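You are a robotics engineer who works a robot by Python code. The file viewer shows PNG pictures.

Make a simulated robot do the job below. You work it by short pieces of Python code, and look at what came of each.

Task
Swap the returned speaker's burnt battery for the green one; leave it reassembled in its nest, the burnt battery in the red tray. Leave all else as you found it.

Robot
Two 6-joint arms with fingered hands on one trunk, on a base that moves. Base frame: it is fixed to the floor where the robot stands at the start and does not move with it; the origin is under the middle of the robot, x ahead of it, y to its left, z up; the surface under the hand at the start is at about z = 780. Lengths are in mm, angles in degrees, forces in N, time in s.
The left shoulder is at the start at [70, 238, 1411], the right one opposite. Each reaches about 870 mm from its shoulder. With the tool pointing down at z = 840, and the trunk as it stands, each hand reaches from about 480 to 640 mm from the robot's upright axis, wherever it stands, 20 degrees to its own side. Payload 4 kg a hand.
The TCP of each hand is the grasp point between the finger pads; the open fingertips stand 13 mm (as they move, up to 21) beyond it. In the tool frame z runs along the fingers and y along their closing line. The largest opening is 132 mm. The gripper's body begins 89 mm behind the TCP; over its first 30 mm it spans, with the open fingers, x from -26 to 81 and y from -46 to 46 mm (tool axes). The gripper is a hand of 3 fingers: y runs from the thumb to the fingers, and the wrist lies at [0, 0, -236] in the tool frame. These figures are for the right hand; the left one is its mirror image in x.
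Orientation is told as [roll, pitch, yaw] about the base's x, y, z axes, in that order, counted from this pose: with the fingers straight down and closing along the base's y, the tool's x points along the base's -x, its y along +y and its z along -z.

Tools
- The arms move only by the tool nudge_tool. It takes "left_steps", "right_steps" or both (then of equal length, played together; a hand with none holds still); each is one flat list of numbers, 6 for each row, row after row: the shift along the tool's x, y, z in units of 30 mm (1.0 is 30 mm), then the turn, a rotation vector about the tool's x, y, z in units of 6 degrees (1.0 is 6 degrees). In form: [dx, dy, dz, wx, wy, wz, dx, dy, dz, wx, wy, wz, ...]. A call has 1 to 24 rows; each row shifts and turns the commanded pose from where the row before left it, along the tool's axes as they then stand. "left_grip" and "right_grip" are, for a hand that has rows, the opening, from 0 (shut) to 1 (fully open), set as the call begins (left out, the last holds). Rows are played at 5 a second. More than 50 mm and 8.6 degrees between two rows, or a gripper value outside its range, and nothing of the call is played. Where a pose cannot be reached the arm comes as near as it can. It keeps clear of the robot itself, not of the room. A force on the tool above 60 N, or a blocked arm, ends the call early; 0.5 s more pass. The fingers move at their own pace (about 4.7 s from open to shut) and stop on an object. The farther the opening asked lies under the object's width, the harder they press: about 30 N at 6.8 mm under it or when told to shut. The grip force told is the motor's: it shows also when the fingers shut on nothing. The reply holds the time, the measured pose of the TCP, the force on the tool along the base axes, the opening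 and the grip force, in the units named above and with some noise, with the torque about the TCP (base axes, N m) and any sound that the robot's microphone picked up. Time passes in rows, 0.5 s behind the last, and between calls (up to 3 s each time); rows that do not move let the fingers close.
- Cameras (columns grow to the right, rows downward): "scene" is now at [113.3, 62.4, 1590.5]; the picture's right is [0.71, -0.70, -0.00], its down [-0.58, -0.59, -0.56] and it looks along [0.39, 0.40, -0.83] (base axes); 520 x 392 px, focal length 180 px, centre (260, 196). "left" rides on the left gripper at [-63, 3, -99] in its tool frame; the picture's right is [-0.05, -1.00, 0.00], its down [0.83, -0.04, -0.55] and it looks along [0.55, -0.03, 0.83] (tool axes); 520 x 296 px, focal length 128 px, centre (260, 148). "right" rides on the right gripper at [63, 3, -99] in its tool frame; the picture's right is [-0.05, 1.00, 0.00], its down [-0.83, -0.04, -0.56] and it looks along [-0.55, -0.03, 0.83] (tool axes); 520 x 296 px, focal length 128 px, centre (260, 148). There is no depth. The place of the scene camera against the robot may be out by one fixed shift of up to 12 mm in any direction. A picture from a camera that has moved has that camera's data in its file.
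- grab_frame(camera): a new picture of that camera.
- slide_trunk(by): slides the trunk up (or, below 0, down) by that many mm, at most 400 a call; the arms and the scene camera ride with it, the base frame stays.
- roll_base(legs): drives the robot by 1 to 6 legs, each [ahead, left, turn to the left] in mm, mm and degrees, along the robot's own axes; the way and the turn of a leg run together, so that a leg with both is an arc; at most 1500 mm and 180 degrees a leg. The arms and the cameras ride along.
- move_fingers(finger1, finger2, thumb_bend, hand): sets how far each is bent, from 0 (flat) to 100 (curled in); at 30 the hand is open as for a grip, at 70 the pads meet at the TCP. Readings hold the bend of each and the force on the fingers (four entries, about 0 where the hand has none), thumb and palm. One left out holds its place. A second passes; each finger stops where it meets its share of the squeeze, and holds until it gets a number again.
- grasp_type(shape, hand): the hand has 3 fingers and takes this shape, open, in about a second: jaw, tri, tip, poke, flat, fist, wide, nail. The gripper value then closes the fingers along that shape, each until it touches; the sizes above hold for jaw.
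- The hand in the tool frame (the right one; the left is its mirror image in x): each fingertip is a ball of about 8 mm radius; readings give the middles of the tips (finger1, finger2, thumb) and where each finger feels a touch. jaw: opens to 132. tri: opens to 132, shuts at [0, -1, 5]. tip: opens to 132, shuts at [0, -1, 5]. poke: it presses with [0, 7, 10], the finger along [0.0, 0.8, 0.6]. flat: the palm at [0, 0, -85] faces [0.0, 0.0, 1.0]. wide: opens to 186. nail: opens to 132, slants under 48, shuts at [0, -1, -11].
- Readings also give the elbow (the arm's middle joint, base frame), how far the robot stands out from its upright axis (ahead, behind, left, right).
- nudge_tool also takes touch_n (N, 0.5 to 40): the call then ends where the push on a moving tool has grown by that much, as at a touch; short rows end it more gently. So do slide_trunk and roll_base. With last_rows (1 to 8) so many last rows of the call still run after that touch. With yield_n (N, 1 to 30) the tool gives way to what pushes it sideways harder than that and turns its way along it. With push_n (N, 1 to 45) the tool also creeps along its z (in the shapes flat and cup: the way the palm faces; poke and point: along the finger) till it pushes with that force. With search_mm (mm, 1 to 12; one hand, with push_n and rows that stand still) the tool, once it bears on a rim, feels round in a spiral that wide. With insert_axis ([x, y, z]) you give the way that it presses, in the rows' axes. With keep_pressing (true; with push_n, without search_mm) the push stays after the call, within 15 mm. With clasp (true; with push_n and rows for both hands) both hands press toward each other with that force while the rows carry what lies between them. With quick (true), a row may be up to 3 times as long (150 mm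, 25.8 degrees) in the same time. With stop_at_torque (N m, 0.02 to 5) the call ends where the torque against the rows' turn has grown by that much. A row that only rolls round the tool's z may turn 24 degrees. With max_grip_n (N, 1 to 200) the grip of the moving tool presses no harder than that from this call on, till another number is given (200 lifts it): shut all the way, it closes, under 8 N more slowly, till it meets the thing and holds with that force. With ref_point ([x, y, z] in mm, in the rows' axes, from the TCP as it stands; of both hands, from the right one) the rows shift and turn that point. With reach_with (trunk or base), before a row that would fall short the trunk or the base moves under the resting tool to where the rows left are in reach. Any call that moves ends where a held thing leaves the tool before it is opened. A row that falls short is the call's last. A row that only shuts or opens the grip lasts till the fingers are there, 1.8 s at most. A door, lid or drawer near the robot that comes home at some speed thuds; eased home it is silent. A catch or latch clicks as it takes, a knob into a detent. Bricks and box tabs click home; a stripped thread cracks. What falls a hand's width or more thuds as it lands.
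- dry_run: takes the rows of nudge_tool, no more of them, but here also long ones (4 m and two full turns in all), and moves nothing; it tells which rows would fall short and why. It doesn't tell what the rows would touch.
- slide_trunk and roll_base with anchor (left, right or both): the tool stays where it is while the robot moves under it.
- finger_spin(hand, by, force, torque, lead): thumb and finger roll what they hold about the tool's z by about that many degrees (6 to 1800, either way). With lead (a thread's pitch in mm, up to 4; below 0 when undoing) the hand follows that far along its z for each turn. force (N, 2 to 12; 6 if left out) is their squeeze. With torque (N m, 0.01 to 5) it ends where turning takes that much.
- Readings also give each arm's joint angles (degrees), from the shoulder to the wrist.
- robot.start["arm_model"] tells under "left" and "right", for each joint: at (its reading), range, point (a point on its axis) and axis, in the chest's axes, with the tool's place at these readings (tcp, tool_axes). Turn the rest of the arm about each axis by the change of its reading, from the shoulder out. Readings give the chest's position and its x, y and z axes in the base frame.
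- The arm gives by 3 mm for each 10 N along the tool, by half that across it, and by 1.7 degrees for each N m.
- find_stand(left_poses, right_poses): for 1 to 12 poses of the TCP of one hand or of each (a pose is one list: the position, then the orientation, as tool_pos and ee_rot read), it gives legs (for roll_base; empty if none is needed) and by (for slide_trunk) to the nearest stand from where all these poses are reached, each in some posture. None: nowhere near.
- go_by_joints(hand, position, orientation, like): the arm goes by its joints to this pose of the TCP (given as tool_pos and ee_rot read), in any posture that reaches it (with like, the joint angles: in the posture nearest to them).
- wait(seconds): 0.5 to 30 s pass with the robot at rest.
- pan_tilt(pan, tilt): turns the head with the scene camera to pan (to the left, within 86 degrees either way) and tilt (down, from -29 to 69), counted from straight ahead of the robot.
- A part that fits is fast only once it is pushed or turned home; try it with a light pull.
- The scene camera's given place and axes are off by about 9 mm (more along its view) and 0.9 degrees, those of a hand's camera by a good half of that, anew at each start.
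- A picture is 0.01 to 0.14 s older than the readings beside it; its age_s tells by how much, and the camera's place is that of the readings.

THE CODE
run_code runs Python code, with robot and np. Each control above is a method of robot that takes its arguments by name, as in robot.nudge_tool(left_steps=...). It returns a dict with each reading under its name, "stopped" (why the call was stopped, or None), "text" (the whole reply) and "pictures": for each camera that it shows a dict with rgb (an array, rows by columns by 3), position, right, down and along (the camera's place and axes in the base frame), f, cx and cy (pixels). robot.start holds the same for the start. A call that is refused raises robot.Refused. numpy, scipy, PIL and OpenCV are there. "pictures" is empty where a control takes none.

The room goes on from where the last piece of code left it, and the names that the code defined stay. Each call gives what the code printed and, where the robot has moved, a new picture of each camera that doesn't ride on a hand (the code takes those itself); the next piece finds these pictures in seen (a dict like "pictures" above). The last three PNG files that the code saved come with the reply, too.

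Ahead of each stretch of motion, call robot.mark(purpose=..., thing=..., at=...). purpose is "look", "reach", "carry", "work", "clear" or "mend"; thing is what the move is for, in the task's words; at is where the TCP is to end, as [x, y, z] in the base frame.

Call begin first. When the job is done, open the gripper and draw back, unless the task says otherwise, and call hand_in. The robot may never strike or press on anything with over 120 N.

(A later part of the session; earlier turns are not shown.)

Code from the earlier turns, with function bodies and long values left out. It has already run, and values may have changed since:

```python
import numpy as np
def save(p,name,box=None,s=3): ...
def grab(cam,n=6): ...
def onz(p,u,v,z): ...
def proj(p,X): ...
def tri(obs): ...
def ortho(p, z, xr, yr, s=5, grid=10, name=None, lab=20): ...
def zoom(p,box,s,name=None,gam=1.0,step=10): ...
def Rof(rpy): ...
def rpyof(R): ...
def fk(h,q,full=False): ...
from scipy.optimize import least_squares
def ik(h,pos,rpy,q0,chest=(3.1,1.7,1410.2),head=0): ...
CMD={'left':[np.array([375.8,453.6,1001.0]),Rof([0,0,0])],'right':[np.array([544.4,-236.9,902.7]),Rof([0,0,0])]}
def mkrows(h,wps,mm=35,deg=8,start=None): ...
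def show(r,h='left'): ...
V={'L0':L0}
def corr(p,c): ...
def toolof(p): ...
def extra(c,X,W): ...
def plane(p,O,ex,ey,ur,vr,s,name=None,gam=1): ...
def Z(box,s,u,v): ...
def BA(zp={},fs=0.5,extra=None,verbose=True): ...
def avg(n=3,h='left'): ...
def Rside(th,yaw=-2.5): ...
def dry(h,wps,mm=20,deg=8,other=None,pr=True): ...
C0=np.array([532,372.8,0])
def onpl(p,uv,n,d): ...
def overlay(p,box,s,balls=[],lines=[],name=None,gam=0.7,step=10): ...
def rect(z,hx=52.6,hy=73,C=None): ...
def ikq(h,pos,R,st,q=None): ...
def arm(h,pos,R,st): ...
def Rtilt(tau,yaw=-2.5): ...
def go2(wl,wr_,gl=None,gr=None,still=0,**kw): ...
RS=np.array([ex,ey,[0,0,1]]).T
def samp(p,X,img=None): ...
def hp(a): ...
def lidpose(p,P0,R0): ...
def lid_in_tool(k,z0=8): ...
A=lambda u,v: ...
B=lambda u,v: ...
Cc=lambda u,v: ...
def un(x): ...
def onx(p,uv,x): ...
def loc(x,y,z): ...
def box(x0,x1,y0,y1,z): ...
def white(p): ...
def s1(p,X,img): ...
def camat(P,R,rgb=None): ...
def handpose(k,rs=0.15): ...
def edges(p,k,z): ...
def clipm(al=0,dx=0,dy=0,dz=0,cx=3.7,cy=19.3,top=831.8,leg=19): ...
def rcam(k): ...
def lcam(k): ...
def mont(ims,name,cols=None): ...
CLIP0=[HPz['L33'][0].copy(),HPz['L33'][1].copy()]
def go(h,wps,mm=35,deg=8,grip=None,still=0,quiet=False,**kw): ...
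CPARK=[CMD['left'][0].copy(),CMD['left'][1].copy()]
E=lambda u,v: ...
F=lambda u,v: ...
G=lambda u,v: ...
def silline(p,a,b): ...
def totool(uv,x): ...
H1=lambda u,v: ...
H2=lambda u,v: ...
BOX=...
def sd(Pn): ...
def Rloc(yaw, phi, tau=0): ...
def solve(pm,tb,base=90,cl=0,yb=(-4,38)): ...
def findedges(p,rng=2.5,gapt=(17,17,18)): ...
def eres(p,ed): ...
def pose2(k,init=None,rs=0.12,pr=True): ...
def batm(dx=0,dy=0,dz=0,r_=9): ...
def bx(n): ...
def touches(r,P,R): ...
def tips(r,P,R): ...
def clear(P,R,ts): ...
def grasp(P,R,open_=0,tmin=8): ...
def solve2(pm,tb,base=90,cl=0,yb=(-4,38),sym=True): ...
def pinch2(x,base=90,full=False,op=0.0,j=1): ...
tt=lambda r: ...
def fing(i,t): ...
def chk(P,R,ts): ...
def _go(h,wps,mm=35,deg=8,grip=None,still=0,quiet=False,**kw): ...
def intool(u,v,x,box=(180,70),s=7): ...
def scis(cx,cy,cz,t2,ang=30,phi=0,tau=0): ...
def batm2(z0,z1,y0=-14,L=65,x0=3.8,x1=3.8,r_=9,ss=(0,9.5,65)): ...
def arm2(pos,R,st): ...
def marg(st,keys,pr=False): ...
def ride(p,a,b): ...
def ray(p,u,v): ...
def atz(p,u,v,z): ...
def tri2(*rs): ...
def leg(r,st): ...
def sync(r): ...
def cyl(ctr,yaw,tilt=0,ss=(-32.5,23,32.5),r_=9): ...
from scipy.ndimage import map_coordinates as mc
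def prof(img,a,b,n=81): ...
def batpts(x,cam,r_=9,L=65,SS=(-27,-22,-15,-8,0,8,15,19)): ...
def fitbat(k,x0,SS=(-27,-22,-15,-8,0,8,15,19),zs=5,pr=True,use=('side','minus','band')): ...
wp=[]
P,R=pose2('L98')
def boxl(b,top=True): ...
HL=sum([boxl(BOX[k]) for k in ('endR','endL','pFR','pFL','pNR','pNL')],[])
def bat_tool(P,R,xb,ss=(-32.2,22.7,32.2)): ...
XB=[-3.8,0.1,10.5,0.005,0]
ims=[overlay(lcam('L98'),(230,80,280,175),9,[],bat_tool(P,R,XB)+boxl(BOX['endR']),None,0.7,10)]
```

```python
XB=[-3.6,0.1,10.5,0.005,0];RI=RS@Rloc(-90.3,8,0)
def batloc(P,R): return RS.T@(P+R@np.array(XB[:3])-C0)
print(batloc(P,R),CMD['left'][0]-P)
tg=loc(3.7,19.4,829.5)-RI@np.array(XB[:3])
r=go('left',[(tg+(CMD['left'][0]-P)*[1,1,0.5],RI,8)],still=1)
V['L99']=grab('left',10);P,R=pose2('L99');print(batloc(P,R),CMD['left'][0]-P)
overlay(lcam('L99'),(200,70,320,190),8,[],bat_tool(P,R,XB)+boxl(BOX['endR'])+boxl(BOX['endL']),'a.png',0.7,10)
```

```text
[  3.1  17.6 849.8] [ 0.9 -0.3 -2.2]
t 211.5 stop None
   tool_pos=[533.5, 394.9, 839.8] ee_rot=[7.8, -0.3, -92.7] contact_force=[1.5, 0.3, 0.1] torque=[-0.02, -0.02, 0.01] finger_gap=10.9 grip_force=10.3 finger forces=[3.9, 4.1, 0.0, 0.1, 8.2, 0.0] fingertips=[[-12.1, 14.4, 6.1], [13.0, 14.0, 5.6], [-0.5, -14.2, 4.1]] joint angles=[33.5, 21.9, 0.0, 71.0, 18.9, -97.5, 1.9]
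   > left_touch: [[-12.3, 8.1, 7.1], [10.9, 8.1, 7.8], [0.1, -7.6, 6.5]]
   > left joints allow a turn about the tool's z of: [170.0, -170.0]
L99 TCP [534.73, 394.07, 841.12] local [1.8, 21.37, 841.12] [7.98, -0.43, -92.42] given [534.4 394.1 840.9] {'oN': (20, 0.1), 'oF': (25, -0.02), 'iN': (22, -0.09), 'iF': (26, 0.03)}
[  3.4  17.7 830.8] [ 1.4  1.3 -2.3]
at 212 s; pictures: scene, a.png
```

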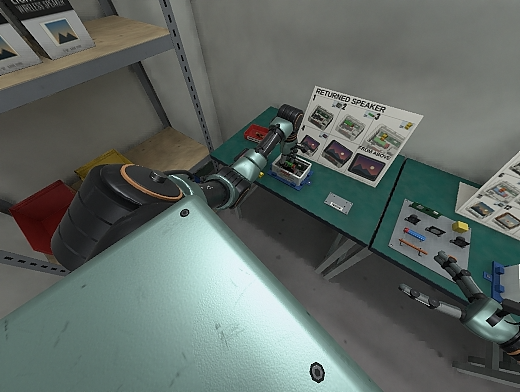

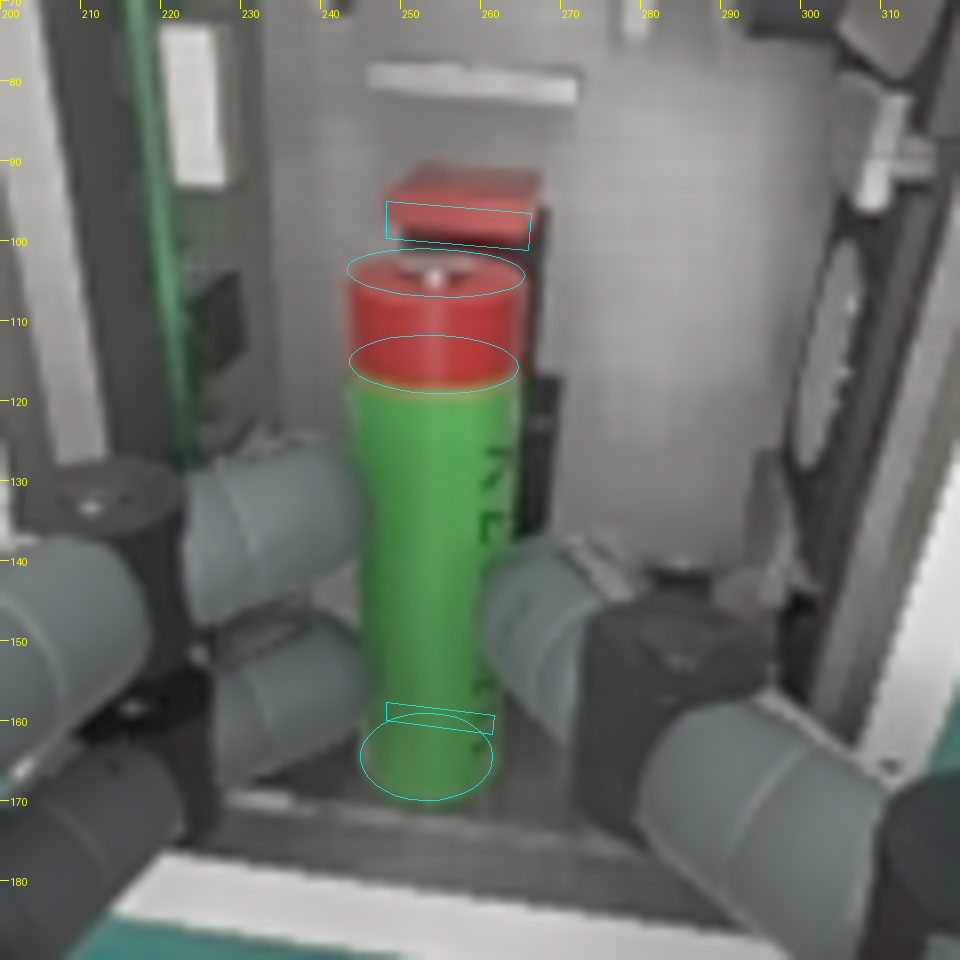

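```python
r=go('left',[(CMD['left'][0]+[0,0.3,-3],None,3),(CMD['left'][0]+[0,0.3,-13.5],None,2.1)],touch_n=3,still=1)
V['L100']=grab('left',10);P,R=pose2('L100');print(batloc(P,R),CMD['left'][0]-P);touches(r,P,R)
overlay(lcam('L100'),(200,70,320,190),8,[],boxl(BOX['endR'])+boxl(BOX['endL']),'a.png',0.7,10)
```

```text
t 213.3 stop None
   tool_pos=[534.8, 395.5, 827.5] ee_rot=[7.9, -0.3, -92.7] contact_force=[0.1, 1.6, 0.3] torque=[-0.05, 0.01, 0.0] finger_gap=11.8 grip_force=10.0 finger forces=[4.8, 3.7, 0.1, 0.0, 8.8, 0.0] fingertips=[[-12.1, 13.2, 3.9], [11.7, 12.3, 5.2], [-0.5, -14.2, 4.1]] joint angles=[33.2, 21.4, 0.0, 69.3, 18.4, -95.5, 1.5]
   > left_touch: [[-12.3, 7.8, 6.6], [10.9, 7.0, 7.3], [-0.9, -7.6, 6.7]]
   > left joints allow a turn about the tool's z of: [170.0, -170.0]
L100 TCP [535.32, 395.38, 828.52] local [2.33, 22.71, 828.52] [8.03, -0.31, -92.48] given [535.3 395.4 827.9] {'oN': (19, 0.11), 'oF': (23, -0.09), 'iN': (20, -0.13), 'iF': (24, 0.09)}
[  3.9  19.  818.2] [ 0.8  0.3 -3.2]
   touch 0 [ 11.   10.4 823.1]
   touch 1 [ 10.3  33.6 822.2]
   touch 2 [ -4.3  21.8 820.8]
at 213 s; pictures: scene, a.png
```

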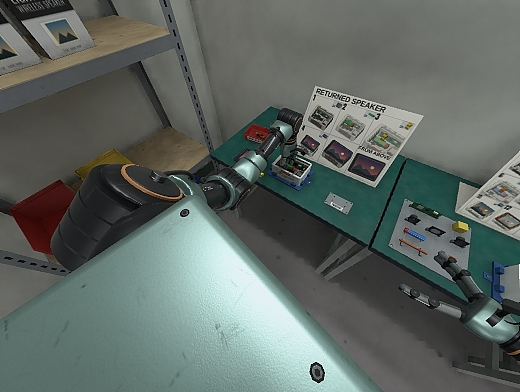

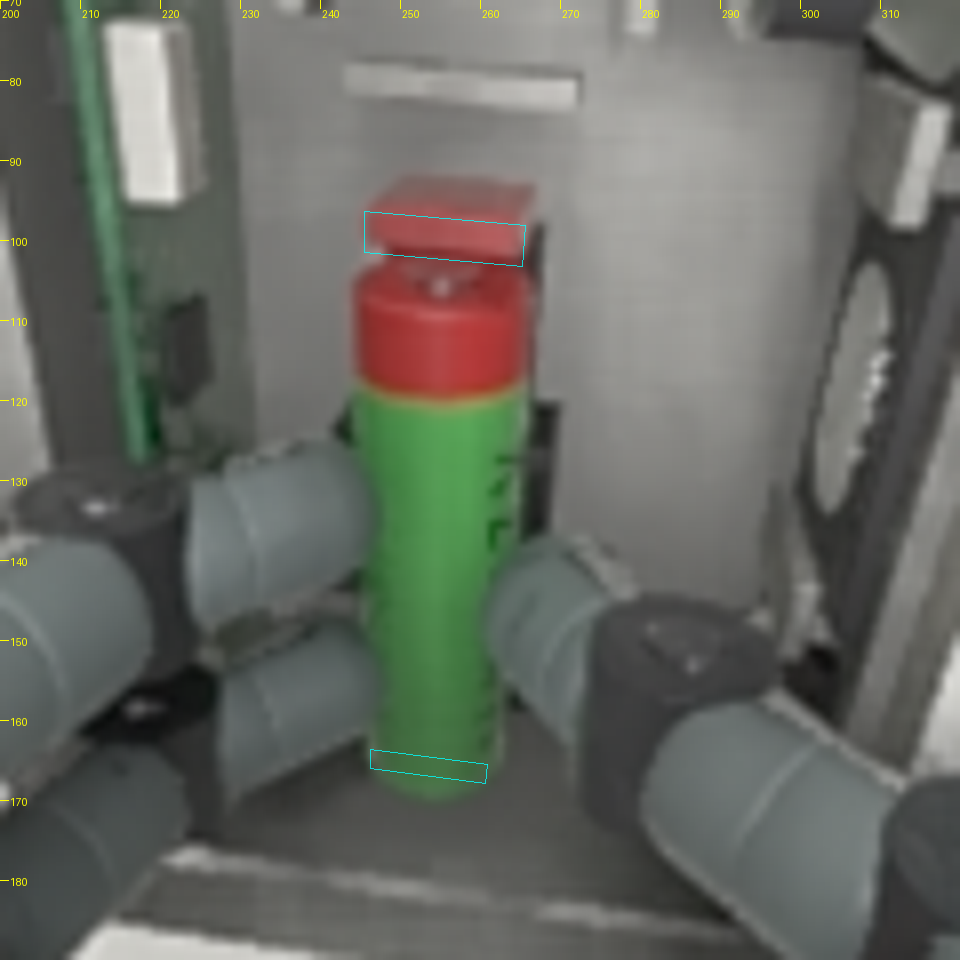

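```python
r=go('left',[(CMD['left'][0]+[-0.3,0.7,-1],None,1.3),(CMD['left'][0]+[-0.3,0.7,-3.5],None,1.3)],touch_n=5,still=2)
V['L101']=grab('left',10);P,R=pose2('L101');print(batloc(P,R),CMD['left'][0]-P);touches(r,P,R)
overlay(lcam('L101'),(200,70,320,190),8,[],boxl(BOX['endR'])+boxl(BOX['endL']),'a.png',0.7,10)
```

```text
t 214.5 stop None
   tool_pos=[535.0, 395.4, 823.8] ee_rot=[8.1, -0.3, -92.6] contact_force=[1.1, 1.2, 2.4] torque=[0.01, -0.03, -0.02] finger_gap=11.9 grip_force=9.8 finger forces=[4.5, 5.6, 0.0, 0.1, 8.2, 0.0] fingertips=[[-12.1, 13.2, 3.9], [11.7, 12.3, 5.2], [-0.5, -14.2, 4.1]] joint angles=[32.9, 21.5, 0.0, 69.0, 18.5, -94.9, 1.4]
   > left_mean force: [-0.49, -0.22, 1.5]
   > left_touch: [[-11.9, 11.0, 6.5], [11.1, 11.3, 5.7], [0.2, -7.8, 7.0]]
   > right_mean force: [-0.36, 0.29, -0.09]
   > left joints allow a turn about the tool's z of: [170.0, -170.0]
L101 TCP [535.07, 395.26, 825.32] local [2.08, 22.57, 825.32] [8.07, -0.37, -92.44] given [534.6 395.3 824.8] {'oN': (18, 0.13), 'oF': (23, -0.06), 'iN': (19, -0.12), 'iF': (22, 0.08)}
[  3.7  18.9 815. ] [ 0.7  1.1 -3.5]
   touch 0 [ 13.9  10.7 820.5]
   touch 1 [ 14.1  33.7 821.2]
   touch 2 [ -4.7  22.7 817.3]
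at 215 s; pictures: scene, a.png
```

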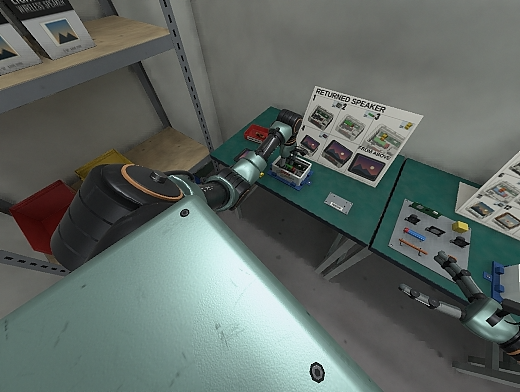

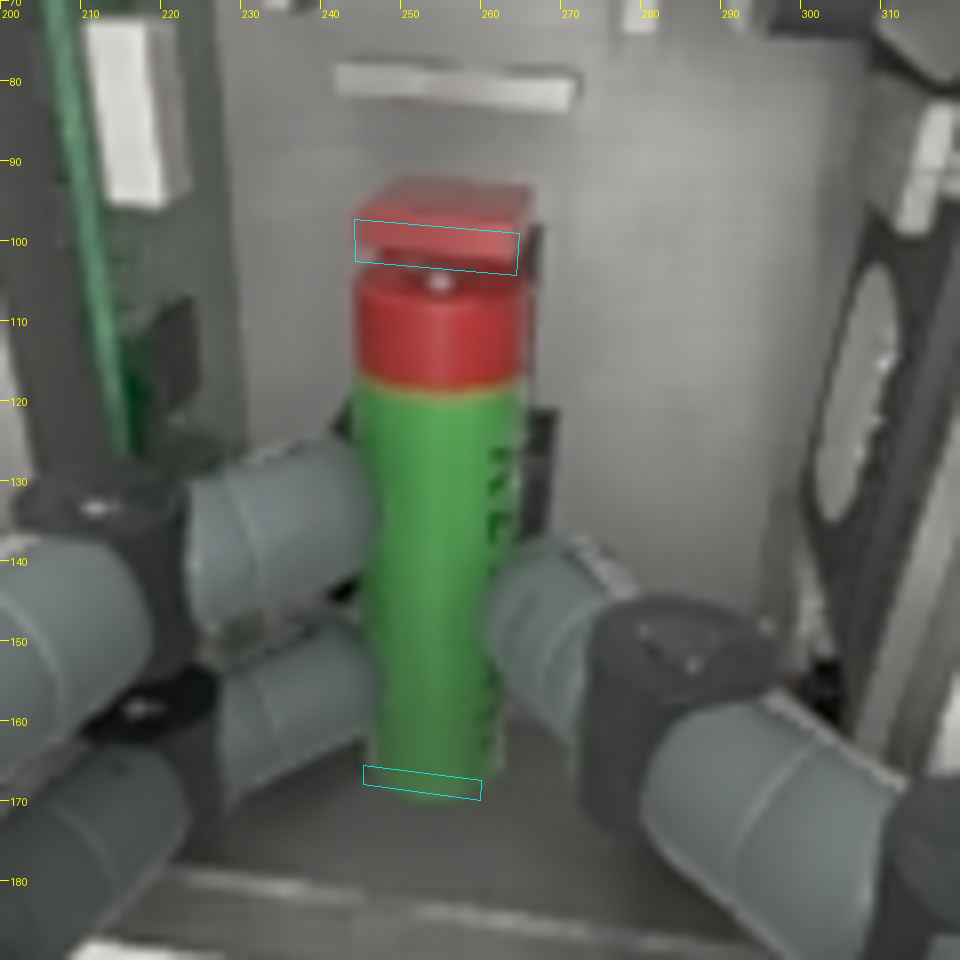

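```python
r=go('left',[(CMD['left'][0]+[-0.6,0,1.2],None,0.5),(CMD['left'][0]+[-0.6,0,2],None,0.4)],grip=15/132,still=1)
V['L102']=grab('left',10);P,R=pose2('L102');touches(r,P,R)
overlay(lcam('L102'),(200,70,320,190),8,[],batm2(808.8,808.8,y0=-13.8,L=64.4,x0=3.6,x1=3.6,ss=(0,9.5,64.4))+boxl(BOX['endR']),'a.png',0.7,10)
```

```text
t 216.2 stop None
   tool_pos=[533.2, 394.3, 824.5] ee_rot=[7.9, -0.3, -92.6] contact_force=[0.1, 0.0, 0.9] torque=[0.0, 0.05, -0.01] finger_gap=15.1 grip_force=0.1 finger forces=[0.2, 0.6, 0.0, 0.0, 1.2, 0.1] fingertips=[[-11.9, 15.3, 3.7], [12.4, 14.6, 4.8], [0.5, -16.1, 4.0]] joint angles=[32.8, 21.5, 0.0, 69.3, 18.6, -95.3, 1.4]
   > left_touch: [[-11.3, 30.2, 0.3], [12.4, 30.8, 1.4], [0.3, -45.1, -24.1]]
   > left joints allow a turn about the tool's z of: [170.0, -170.0]
L102 TCP [534.88, 396.26, 826.19] local [1.85, 23.56, 826.19] [7.91, -0.4, -92.51] given [533.9 396.3 826. ] {'oN': (19, 0.1), 'oF': (22, -0.09), 'iN': (19, -0.13), 'iF': (23, 0.11)}
   touch 0 [ 31.8  12.3 830.1]
   touch 1 [ 32.6  36.  828.9]
   touch 2 [-46.1  24.  843.8]
at 216 s; pictures: scene, a.png
```

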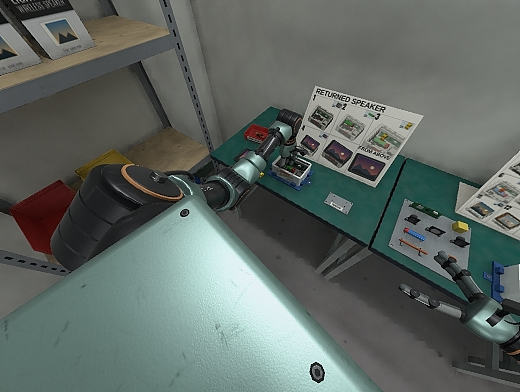

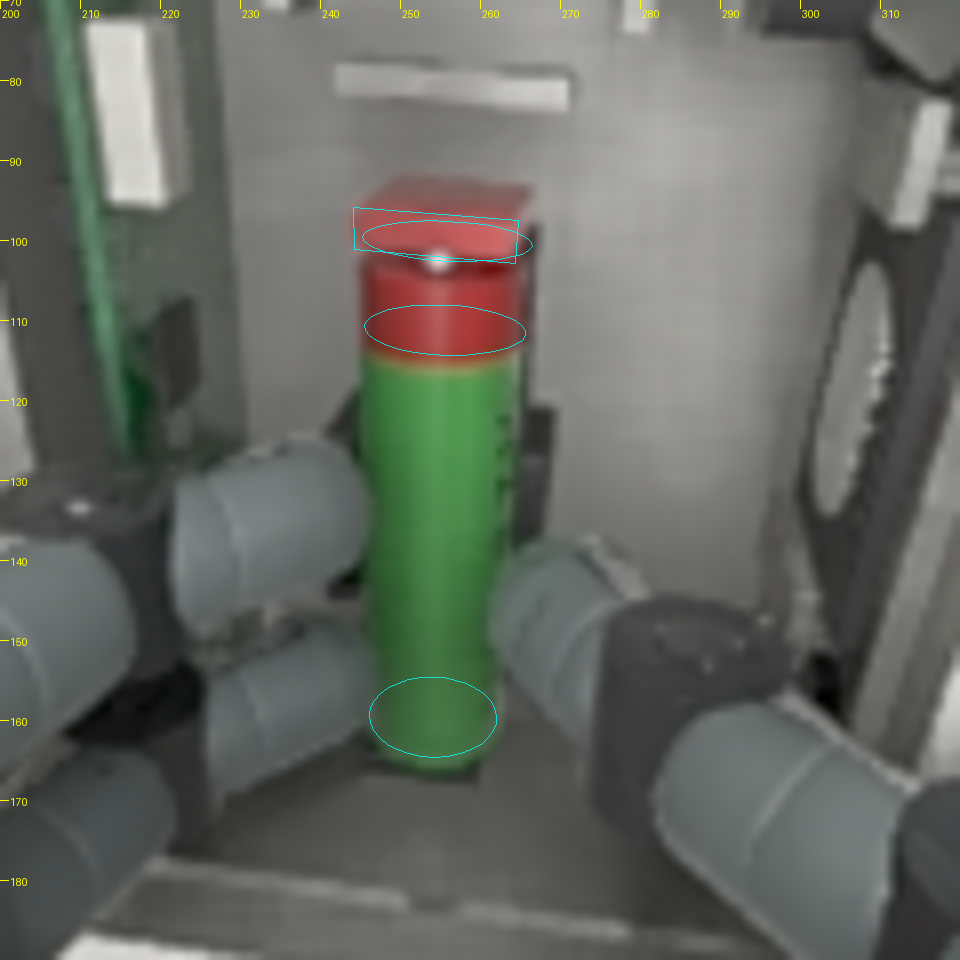

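```python
off=np.array([0.6,0.6,-2.2])
robot.mark(purpose='work',thing='green battery',at=[float(v) for v in loc(4.2,19.3,831)])
r=go('left',[(loc(2.5,22,833)+off,RS@Rloc(-90,6,0),7),(loc(4.2,19.3,839)+off,RS@Rloc(-90,2,0),4)],quiet=True)
r=go('left',[],grip=0,still=3,max_grip_n=10)
r=go('left',[(loc(4.2,19.3,822)+off,None,2)],touch_n=16)
V['L103']=grab('left',10);P,R=pose2('L103');touches(r,P,R)
overlay(lcam('L103'),(200,70,320,190),8,[],batm2(808.8,808.8,y0=-13,L=64.4,x0=3.6,x1=3.6,ss=(0,9.5,64.4))+boxl(BOX['endR']),'a.png',0.7,10)
```

```text
t 218.9 stop None
   tool_pos=[536.5, 391.3, 836.7] ee_rot=[1.9, -0.1, -92.5] contact_force=[0.5, -0.3, -0.1] torque=[0.01, 0.0, 0.03] finger_gap=0.1 grip_force=3.2 finger forces=[0.0, 0.0, 0.1, 0.0, 0.1, 0.1] fingertips=[[-12.2, 3.4, 4.8], [11.4, 2.5, 4.9], [-0.3, -4.7, 3.3]] joint angles=[39.7, 19.9, 0.0, 61.2, 15.6, -100.1, -0.5]
   > left_mean force: [-0.16, -0.13, 0.11]
   > right_mean force: [0.02, 0.02, 0.0]
   > left joints allow a turn about the tool's z of: [170.0, -170.0]
t 221.3 stop None
   tool_pos=[537.7, 391.7, 829.9] ee_rot=[2.4, 0.1, -92.6] contact_force=[-1.4, 0.9, 13.5] torque=[0.09, 0.04, -0.02] finger_gap=0.1 grip_force=5.0 finger forces=[2.8, 10.3, 0.0, 0.0, 9.5, 0.1] fingertips=[[-12.4, 3.2, 3.8], [12.0, 2.0, 4.7], [-0.6, -5.7, 3.1]] joint angles=[39.6, 19.5, 0.0, 59.7, 15.1, -98.1, -0.7]
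   > left_touch: [[-12.6, 1.2, 10.0], [8.5, 0.8, 13.0], [2.7, -5.9, 12.2]]
   > left joints allow a turn about the tool's z of: [170.0, -170.0]
   > heard: snap
L103 TCP [538.63, 391.62, 830.22] local [5.8, 19.09, 830.22] [2.55, 0.1, -92.31] given [537.1 391.7 830.2] {'oN': (18, 0.09), 'oF': (21, -0.08), 'iN': (20, -0.08), 'iF': (23, 0.08)}
   touch 0 [  7.5   6.5 820.3]
   touch 1 [  7.2  27.6 817.3]
   touch 2 [  0.4  21.8 817.8]
at 221 s; pictures: scene, a.png
```

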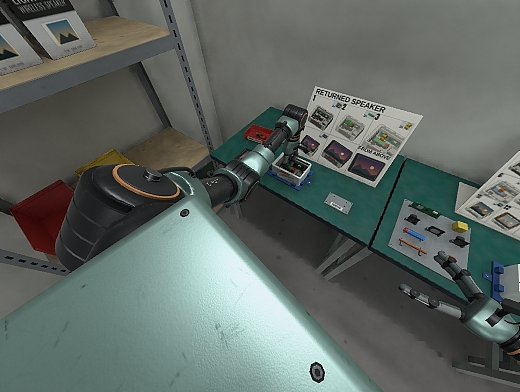

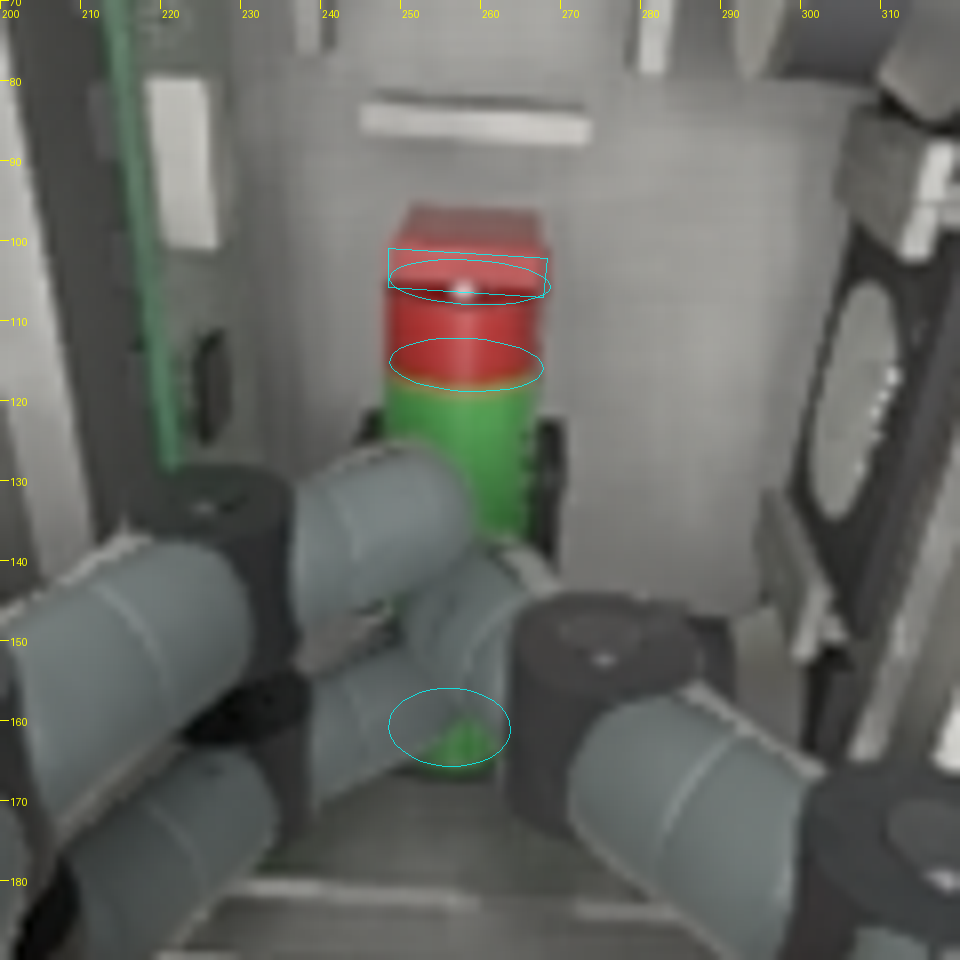

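```python
robot.mark(purpose='reach',thing='yellow clip',at=[float(v) for v in CPARK[0]])
r=go('left',[(loc(4.2,19.3,838)+off,None,16),(loc(3,21,866)+off,RS@Rloc(-90,1,0),28)],grip=19/132,quiet=True)
V['L104']=grab('left',10);P,R=pose2('L104')
overlay(lcam('L104'),(215,70,295,170),9,[],batm2(808.8,808.8,y0=-13,L=64.4,ss=(0,9.5,64.4))+boxl(BOX['endR'])+boxl(BOX['endL']),'a.png',0.7,10)
print(toolof(V['L39'])[0],toolof(V['L40'])[0],toolof(V['L38'])[0])
dry('left',[((490,440,870),CPARK[1],30),((450,470,858),None,30),(CPARK[0]+[0,0,22],None,30),(CPARK[0],None,30)])
```

```text
L104 TCP [536.57, 394.25, 865.52] local [3.63, 21.63, 865.52] [1.06, -0.12, -92.37] given [536.4 393.8 866.6] {'oN': (25, 0.01), 'oF': (28, 0.03), 'iN': (27, -0.0), 'iF': (29, -0.03), 'iR': (35, -0.03)}
[440.4 477.1 808.5] [440.8 478.2 829.2] [440.4 476.7 808.5]
8 every row is in reach
at 222 s; pictures: scene, a.png
```

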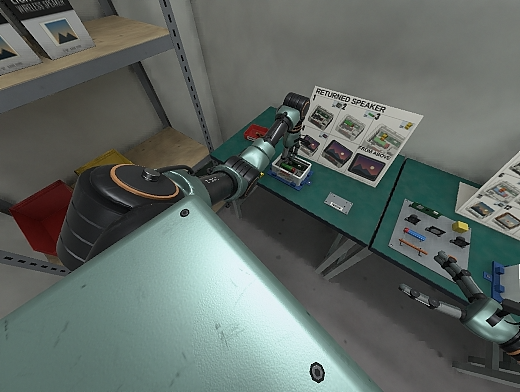

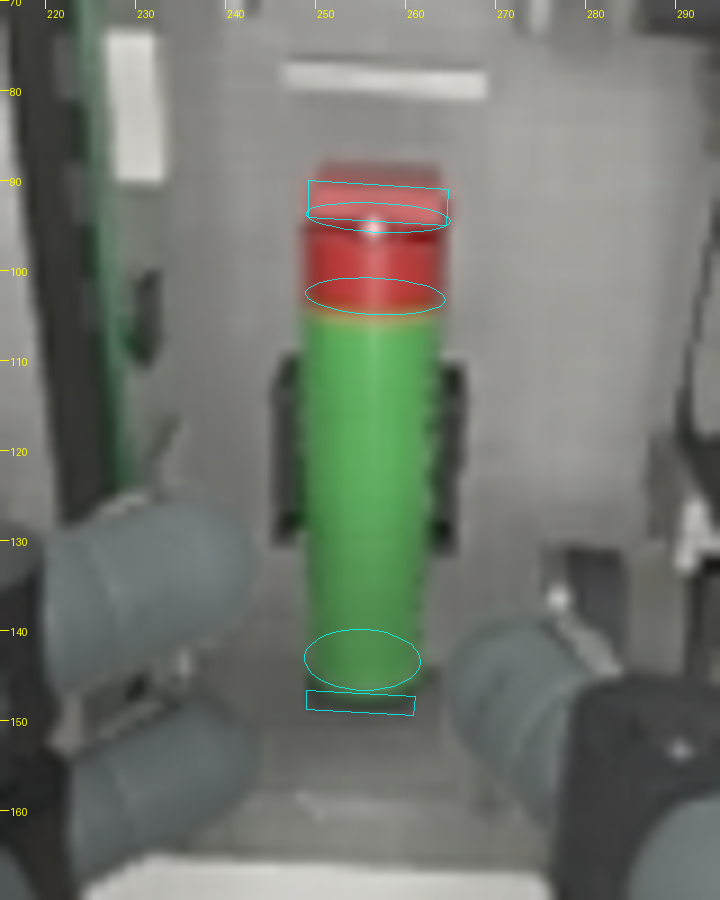

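```python
r=go('left',[((490,440,869),CPARK[1],32),((450,470,857),None,28),(CPARK[0]+[0,0.5,21],None,16)],still=1)
V['L105']=grab('left',10);print(toolof(V['L105'])[0])
mont([zoom(V[k],(220,100,290,170),8,None,0.7,10) for k in ('L40','L105','L39','L38')],'a.png',2)
mont([zoom(V[k],(220,100,290,170),8,None,0.7,10) for k in ('L32','L33','L34','L35')],'b.png',2)
```

```text
t 224.3 stop None
   tool_pos=[440.1, 477.1, 827.1] ee_rot=[0.0, -0.2, -92.5] contact_force=[0.2, -0.5, -0.4] torque=[0.0, -0.02, 0.02] finger_gap=17.5 grip_force=0.0 finger forces=[0.0, 0.0, 0.0, 0.0, 0.0, 0.1] fingertips=[[-11.8, 17.0, 6.2], [11.9, 16.5, 5.0], [0.2, -18.1, 3.8]] joint angles=[18.5, 37.2, 0.0, 83.3, 36.3, -103.0, 5.0]
   > left joints allow a turn about the tool's z of: [170.0, -160.0]
[440.9 476.5 828.1]
at 224 s; pictures: scene, a.png, b.png
```

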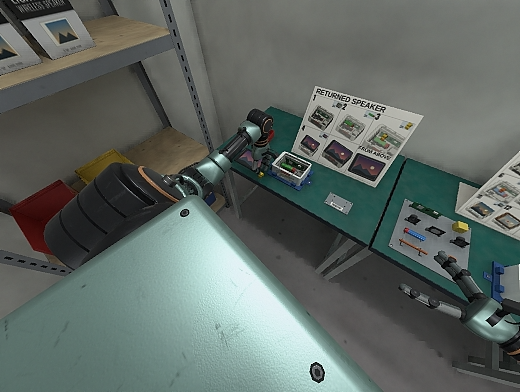

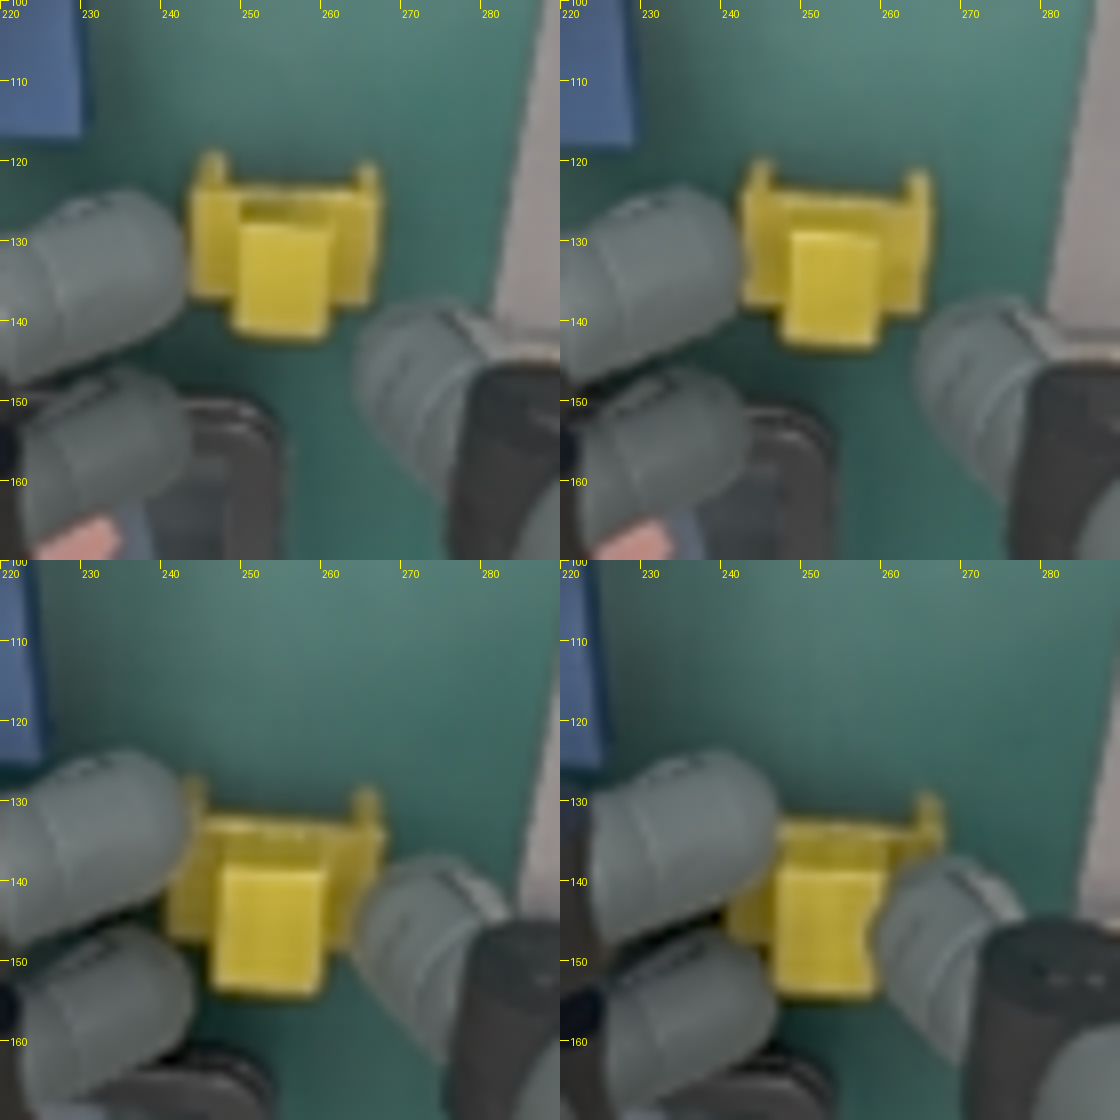

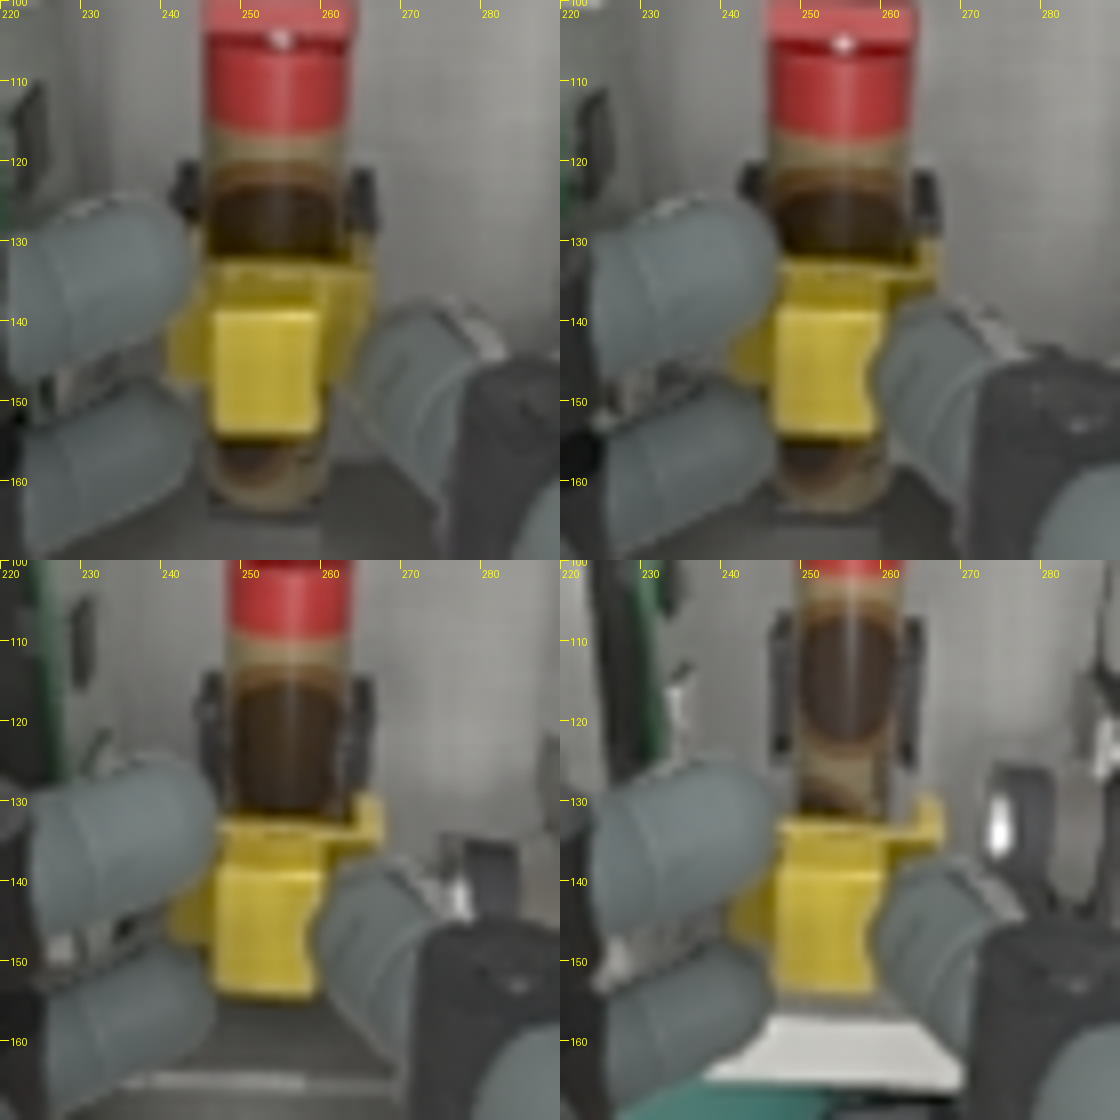

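```python
def match(ka,kb,box,chan=None,scale=False):
    f=chan or (lambda im:im.mean(2));A,B=f(V[ka]['rgb']),f(V[kb]['rgb'])
    v,u=np.mgrid[box[1]:box[3],box[0]:box[2]].astype(float);a=A[box[1]:box[3],box[0]:box[2]];a=(a-a.mean())/a.std();uc,vc=u.mean(),v.mean()
    def res(x):
        s=1+x[2]*scale/100;b=mc(B,[vc+(v-vc)*s+x[1],uc+(u-uc)*s+x[0]],order=3);return np.r_[((b-b.mean())/b.std()-a).ravel(),x[2]*1e-3]
    s=least_squares(res,[0.01,0.01,0.01],diff_step=None,x_scale=1);return s.x.round(2).tolist(),round(float(np.sqrt(2*s.cost/a.size)),2)
yel=lambda im:im[...,0]-im[...,2]
r=go('left',[(CPARK[0]+[0.7,1.2,8],None,13),(CPARK[0]+[0.7,1.2,0.3],None,4)],still=1)
V['L106']=grab('left',10);print(toolof(V['L106'])[0],match('L39','L106',(244,128,264,157),yel,True))
mont([zoom(V[k],(220,100,290,170),8,None,0.7,10) for k in ('L39','L106')],'a.png',2)
```

```text
t 225.6 stop None
   tool_pos=[441.2, 476.1, 808.1] ee_rot=[0.0, -0.2, -92.5] contact_force=[0.4, 0.3, 0.2] torque=[0.01, -0.02, -0.02] finger_gap=17.5 grip_force=0.0 finger forces=[0.1, 0.0, 0.0, 0.0, 0.0, 0.0] fingertips=[[-11.8, 17.0, 6.2], [11.9, 16.5, 5.0], [0.2, -18.1, 3.8]] joint angles=[18.0, 35.8, 0.0, 80.8, 34.7, -100.3, 3.7]
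   > left joints allow a turn about the tool's z of: [170.0, -160.0]
[440.1 476.7 808.1] ([0.11, 0.02, -1.27], 0.06)
at 226 s; pictures: scene, a.png
```

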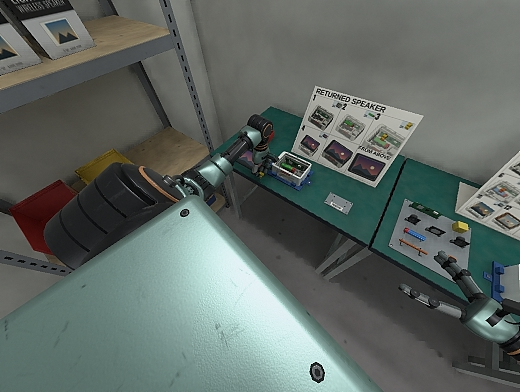

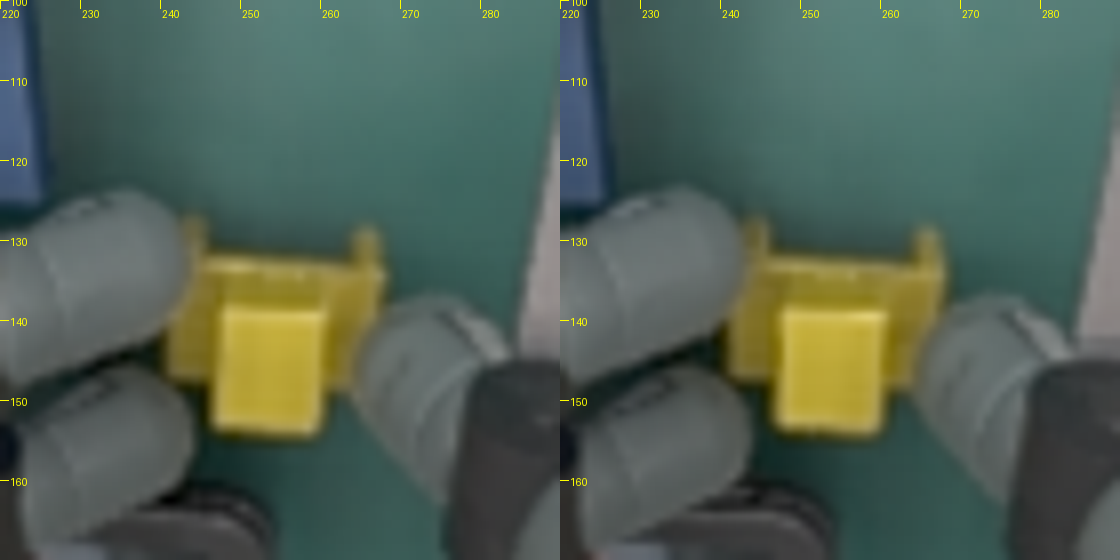

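```python
r=go('left',[(CMD['left'][0]+[0,0,-0.4],None,1)],grip=0,still=7,max_grip_n=7)
V['L107']=grab('left',6);print(match('L38','L107',(247,131,259,157),yel,True))
robot.mark(purpose='carry',thing='yellow clip',at=[float(v) for v in CLIP0[0]])
if r['left_grip_force']>4:
    r=go('left',[(CMD['left'][0]+[0,0,6],None,6),(CMD['left'][0]+[0,0,24],None,18)])
V['L108']=grab('left',10);print(match('L34','L108',(247,131,259,157),yel,True))
mont([zoom(V[k],(220,100,290,170),8,None,0.7,10) for k in ('L38','L107','L34','L108')],'a.png',2)
```

```text
t 228.0 stop None
   tool_pos=[441.2, 476.1, 808.6] ee_rot=[0.1, -0.2, -92.5] contact_force=[-0.3, 0.3, 1.5] torque=[-0.04, 0.0, 0.01] finger_gap=9.9 grip_force=6.6 finger forces=[3.7, 3.1, 0.0, 0.0, 9.2, 0.0] fingertips=[[-12.5, 13.9, 6.1], [11.3, 12.8, 5.5], [-0.1, -12.2, 2.5]] joint angles=[18.0, 35.9, 0.0, 80.8, 34.7, -100.3, 3.7]
   > left_mean force: [0.01, 0.14, 0.35]
   > left_touch: [[-6.8, 11.0, 14.5], [7.3, 11.4, 13.3], [-0.1, -8.2, 5.2]]
   > right_mean force: [-0.2, 0.24, -0.04]
   > left joints allow a turn about the tool's z of: [170.0, -160.0]
([0.1, 0.19, 0.66], 0.2)
t 228.8 stop None
   tool_pos=[439.6, 477.1, 829.2] ee_rot=[0.1, -0.2, -92.5] contact_force=[1.1, -0.8, -0.1] torque=[-0.02, -0.01, 0.0] finger_gap=9.9 grip_force=7.2 finger forces=[3.8, 3.0, 0.0, 0.0, 9.0, 0.0] fingertips=[[-12.5, 13.9, 6.1], [11.3, 12.8, 5.5], [-0.1, -12.2, 2.5]] joint angles=[18.5, 37.5, 0.0, 83.7, 36.6, -103.3, 5.2]
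   > left_touch: [[-6.5, 11.8, 14.4], [8.1, 11.0, 12.2], [0.1, -7.9, 5.9]]
   > left joints allow a turn about the tool's z of: [170.0, -160.0]
([-0.01, 0.51, -2.94], 0.17)
at 229 s; pictures: scene, a.png
```

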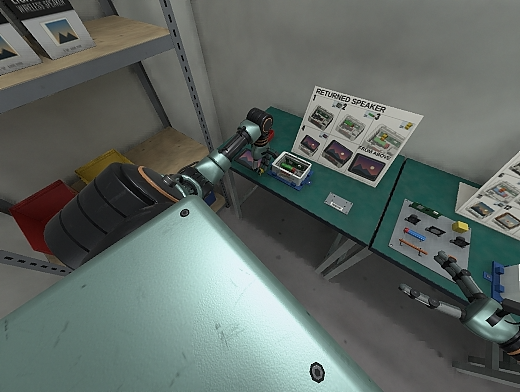

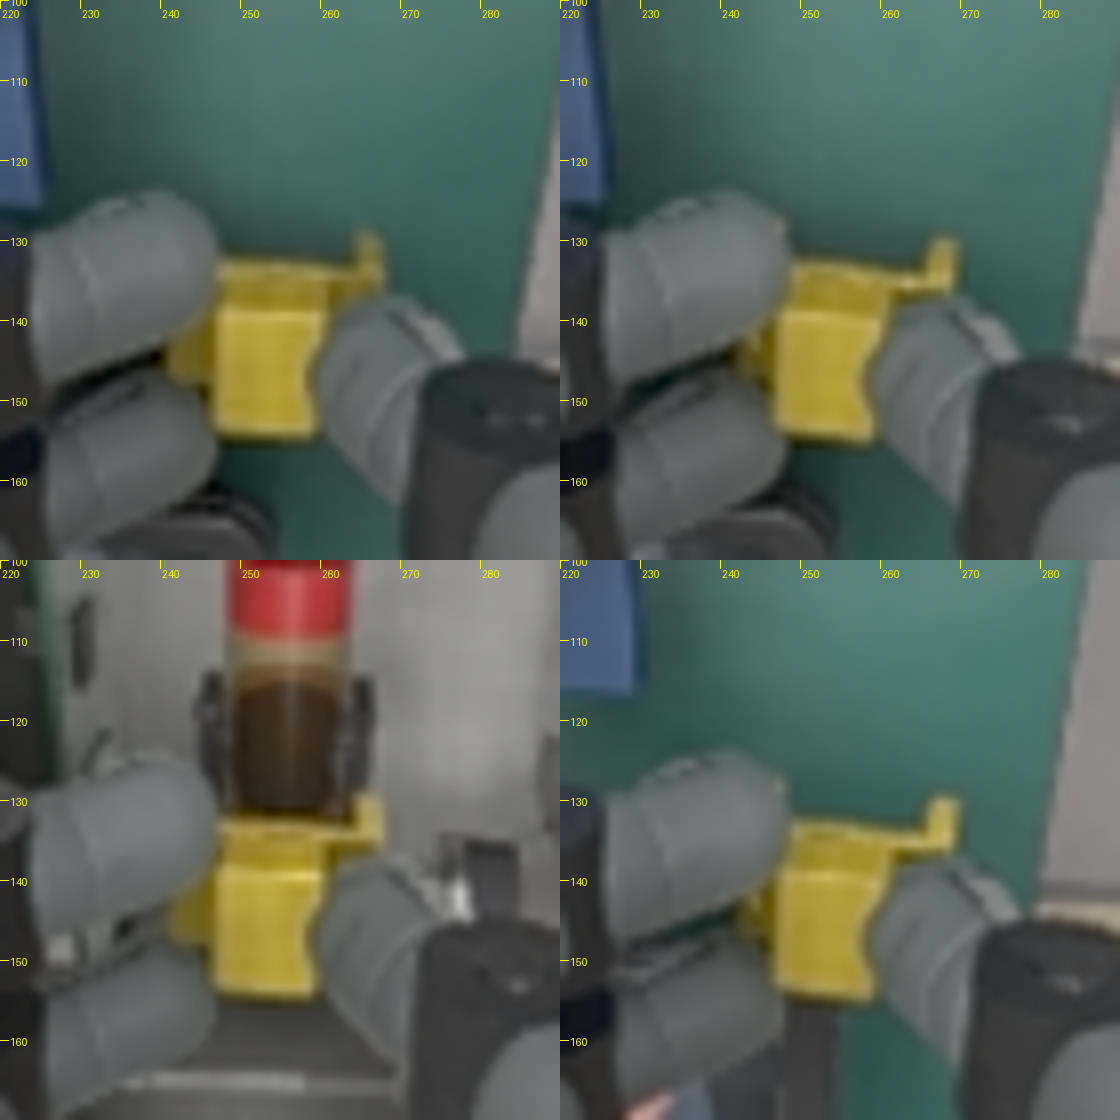

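```python
P33,R33=pose2('L33');P34,R34=pose2('L34')
RCL=RS@Rloc(-90,5.3,0);TT=np.array([-0.2,0,2.4])
tg=loc(3.7,19.3,831.8)-RCL@TT;print(tg,CLIP0[0])
robot.mark(purpose='carry',thing='yellow clip',at=[float(v) for v in tg])
r=go('left',[((448,472,862),RS@Rloc(-90,2,0),20),((470,455,880),RS@Rloc(-90,4,0),30),((520,408,880),RCL,28),(tg+[0,2,34],None,25),(tg+[0.6,0.3,20],None,12)],still=1)
V['L109']=grab('left',10);P,R=pose2('L109');print(RS.T@(P+R@TT-C0),match('L108','L109',(247,128,271,157),yel,True))
mont([overlay(lcam(k),(220,85,290,165),8,[],HL,None,0.7,10) for k in ('L34','L109')],'a.png',2)
```

```text
L33 TCP [536.53, 391.46, 834.56] local [3.72, 18.84, 834.56] [0.22, -0.35, -92.45] given [536.4 391.5 834.2] {'oN': (20, 0.07), 'oF': (22, -0.1), 'iN': (21, -0.07), 'iF': (23, 0.11)}
L34 TCP [537.04, 391.4, 858.42] local [4.22, 18.8, 858.42] [0.26, -0.42, -92.45] given [537.4 390.4 858.2] {'oN': (23, -0.01), 'oF': (25, -0.03), 'iN': (25, 0.02), 'iF': (27, 0.04), 'oR': (13, 0.02), 'iR': (35, -0.02)}
[536.3 392.1 834.2] [536.6 391.8 834.4]
t 231.3 stop None
   tool_pos=[536.3, 391.6, 853.8] ee_rot=[5.2, 0.0, -92.6] contact_force=[-0.5, 0.0, -0.5] torque=[0.06, -0.02, 0.0] finger_gap=9.9 grip_force=6.5 finger forces=[3.7, 3.1, 0.0, 0.0, 9.3, 0.0] fingertips=[[-12.5, 13.9, 6.1], [11.3, 12.8, 5.5], [-0.1, -12.2, 2.5]] joint angles=[37.1, 20.9, 0.0, 68.4, 17.2, -101.3, 1.2]
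   > left_touch: [[-6.8, 10.9, 13.8], [8.1, 11.2, 12.9], [-0.9, -8.4, 6.0]]
   > left joints allow a turn about the tool's z of: [170.0, -170.0]
L109 TCP [537.28, 392.3, 855.6] local [4.42, 19.71, 855.6] [5.21, -0.1, -92.4] given [536.2 391.6 855.2] {'oN': (22, 0.05), 'oF': (26, -0.02), 'iN': (24, -0.04), 'iF': (27, 0.02), 'iR': (35, -0.01)}
[  4.6  19.5 853.2] ([-0.02, -0.32, 1.04], 0.15)
at 231 s; pictures: scene, a.png
```

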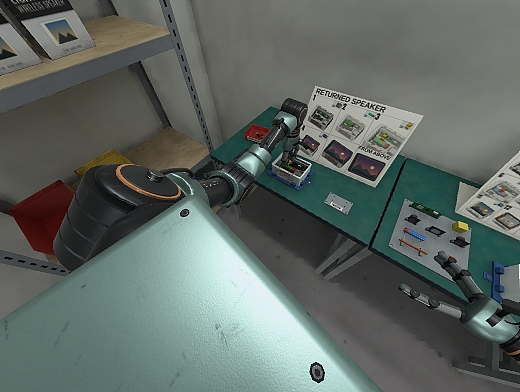

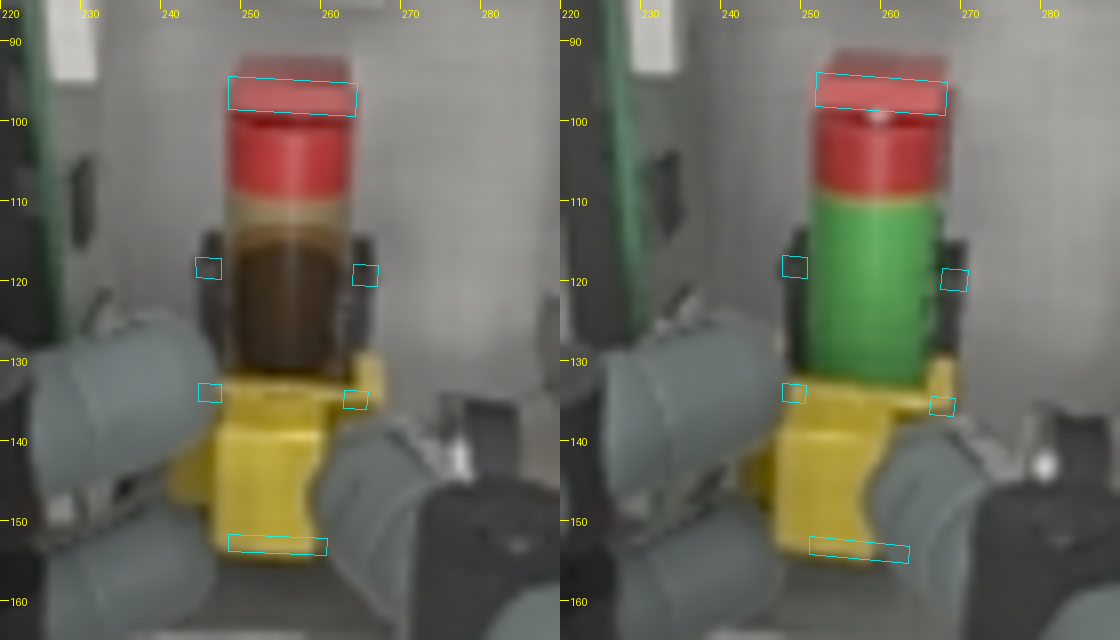

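```python
p0=CMD['left'][0]+RS@np.array([-0.9,-0.5,0])
r=go('left',[(p0+[0,0,-9],None,4.5),(p0+[0,0,-22.5],None,2.3)],touch_n=3,still=1)
V['L110']=grab('left',10);P,R=pose2('L110');print(RS.T@(P+R@TT-C0),match('L109','L110',(247,128,271,157),yel,True))
mont([overlay(lcam(k),(220,85,290,165),8,[],HL[:1],None,0.7,10) for k in ('L33','L110')],'a.png',2)
```

```text
t 233.4 stop None
   tool_pos=[534.9, 391.3, 832.6] ee_rot=[5.3, 0.0, -92.5] contact_force=[1.6, -0.7, 2.2] torque=[-0.01, -0.05, 0.04] finger_gap=10.0 grip_force=7.5 finger forces=[3.9, 3.5, 0.1, 0.0, 8.8, 0.1] fingertips=[[-12.5, 13.9, 6.1], [11.3, 12.8, 5.5], [-0.1, -12.2, 2.5]] joint angles=[35.9, 20.4, 0.0, 66.4, 16.9, -98.1, 0.9]
   > left_touch: [[-7.4, 10.2, 14.3], [7.5, 11.5, 12.7], [0.6, -7.7, 6.0]]
   > left joints allow a turn about the tool's z of: [170.0, -170.0]
L110 TCP [536.43, 390.27, 834.32] local [3.66, 17.65, 834.32] [5.39, -0.05, -92.36] given [534.7 390.3 833.7] {'oN': (19, 0.07), 'oF': (22, -0.04), 'iN': (20, -0.09), 'iF': (24, 0.06)}
[  3.9  17.4 831.9] ([-0.14, 0.27, -1.63], 0.16)
at 233 s; pictures: scene, a.png
```

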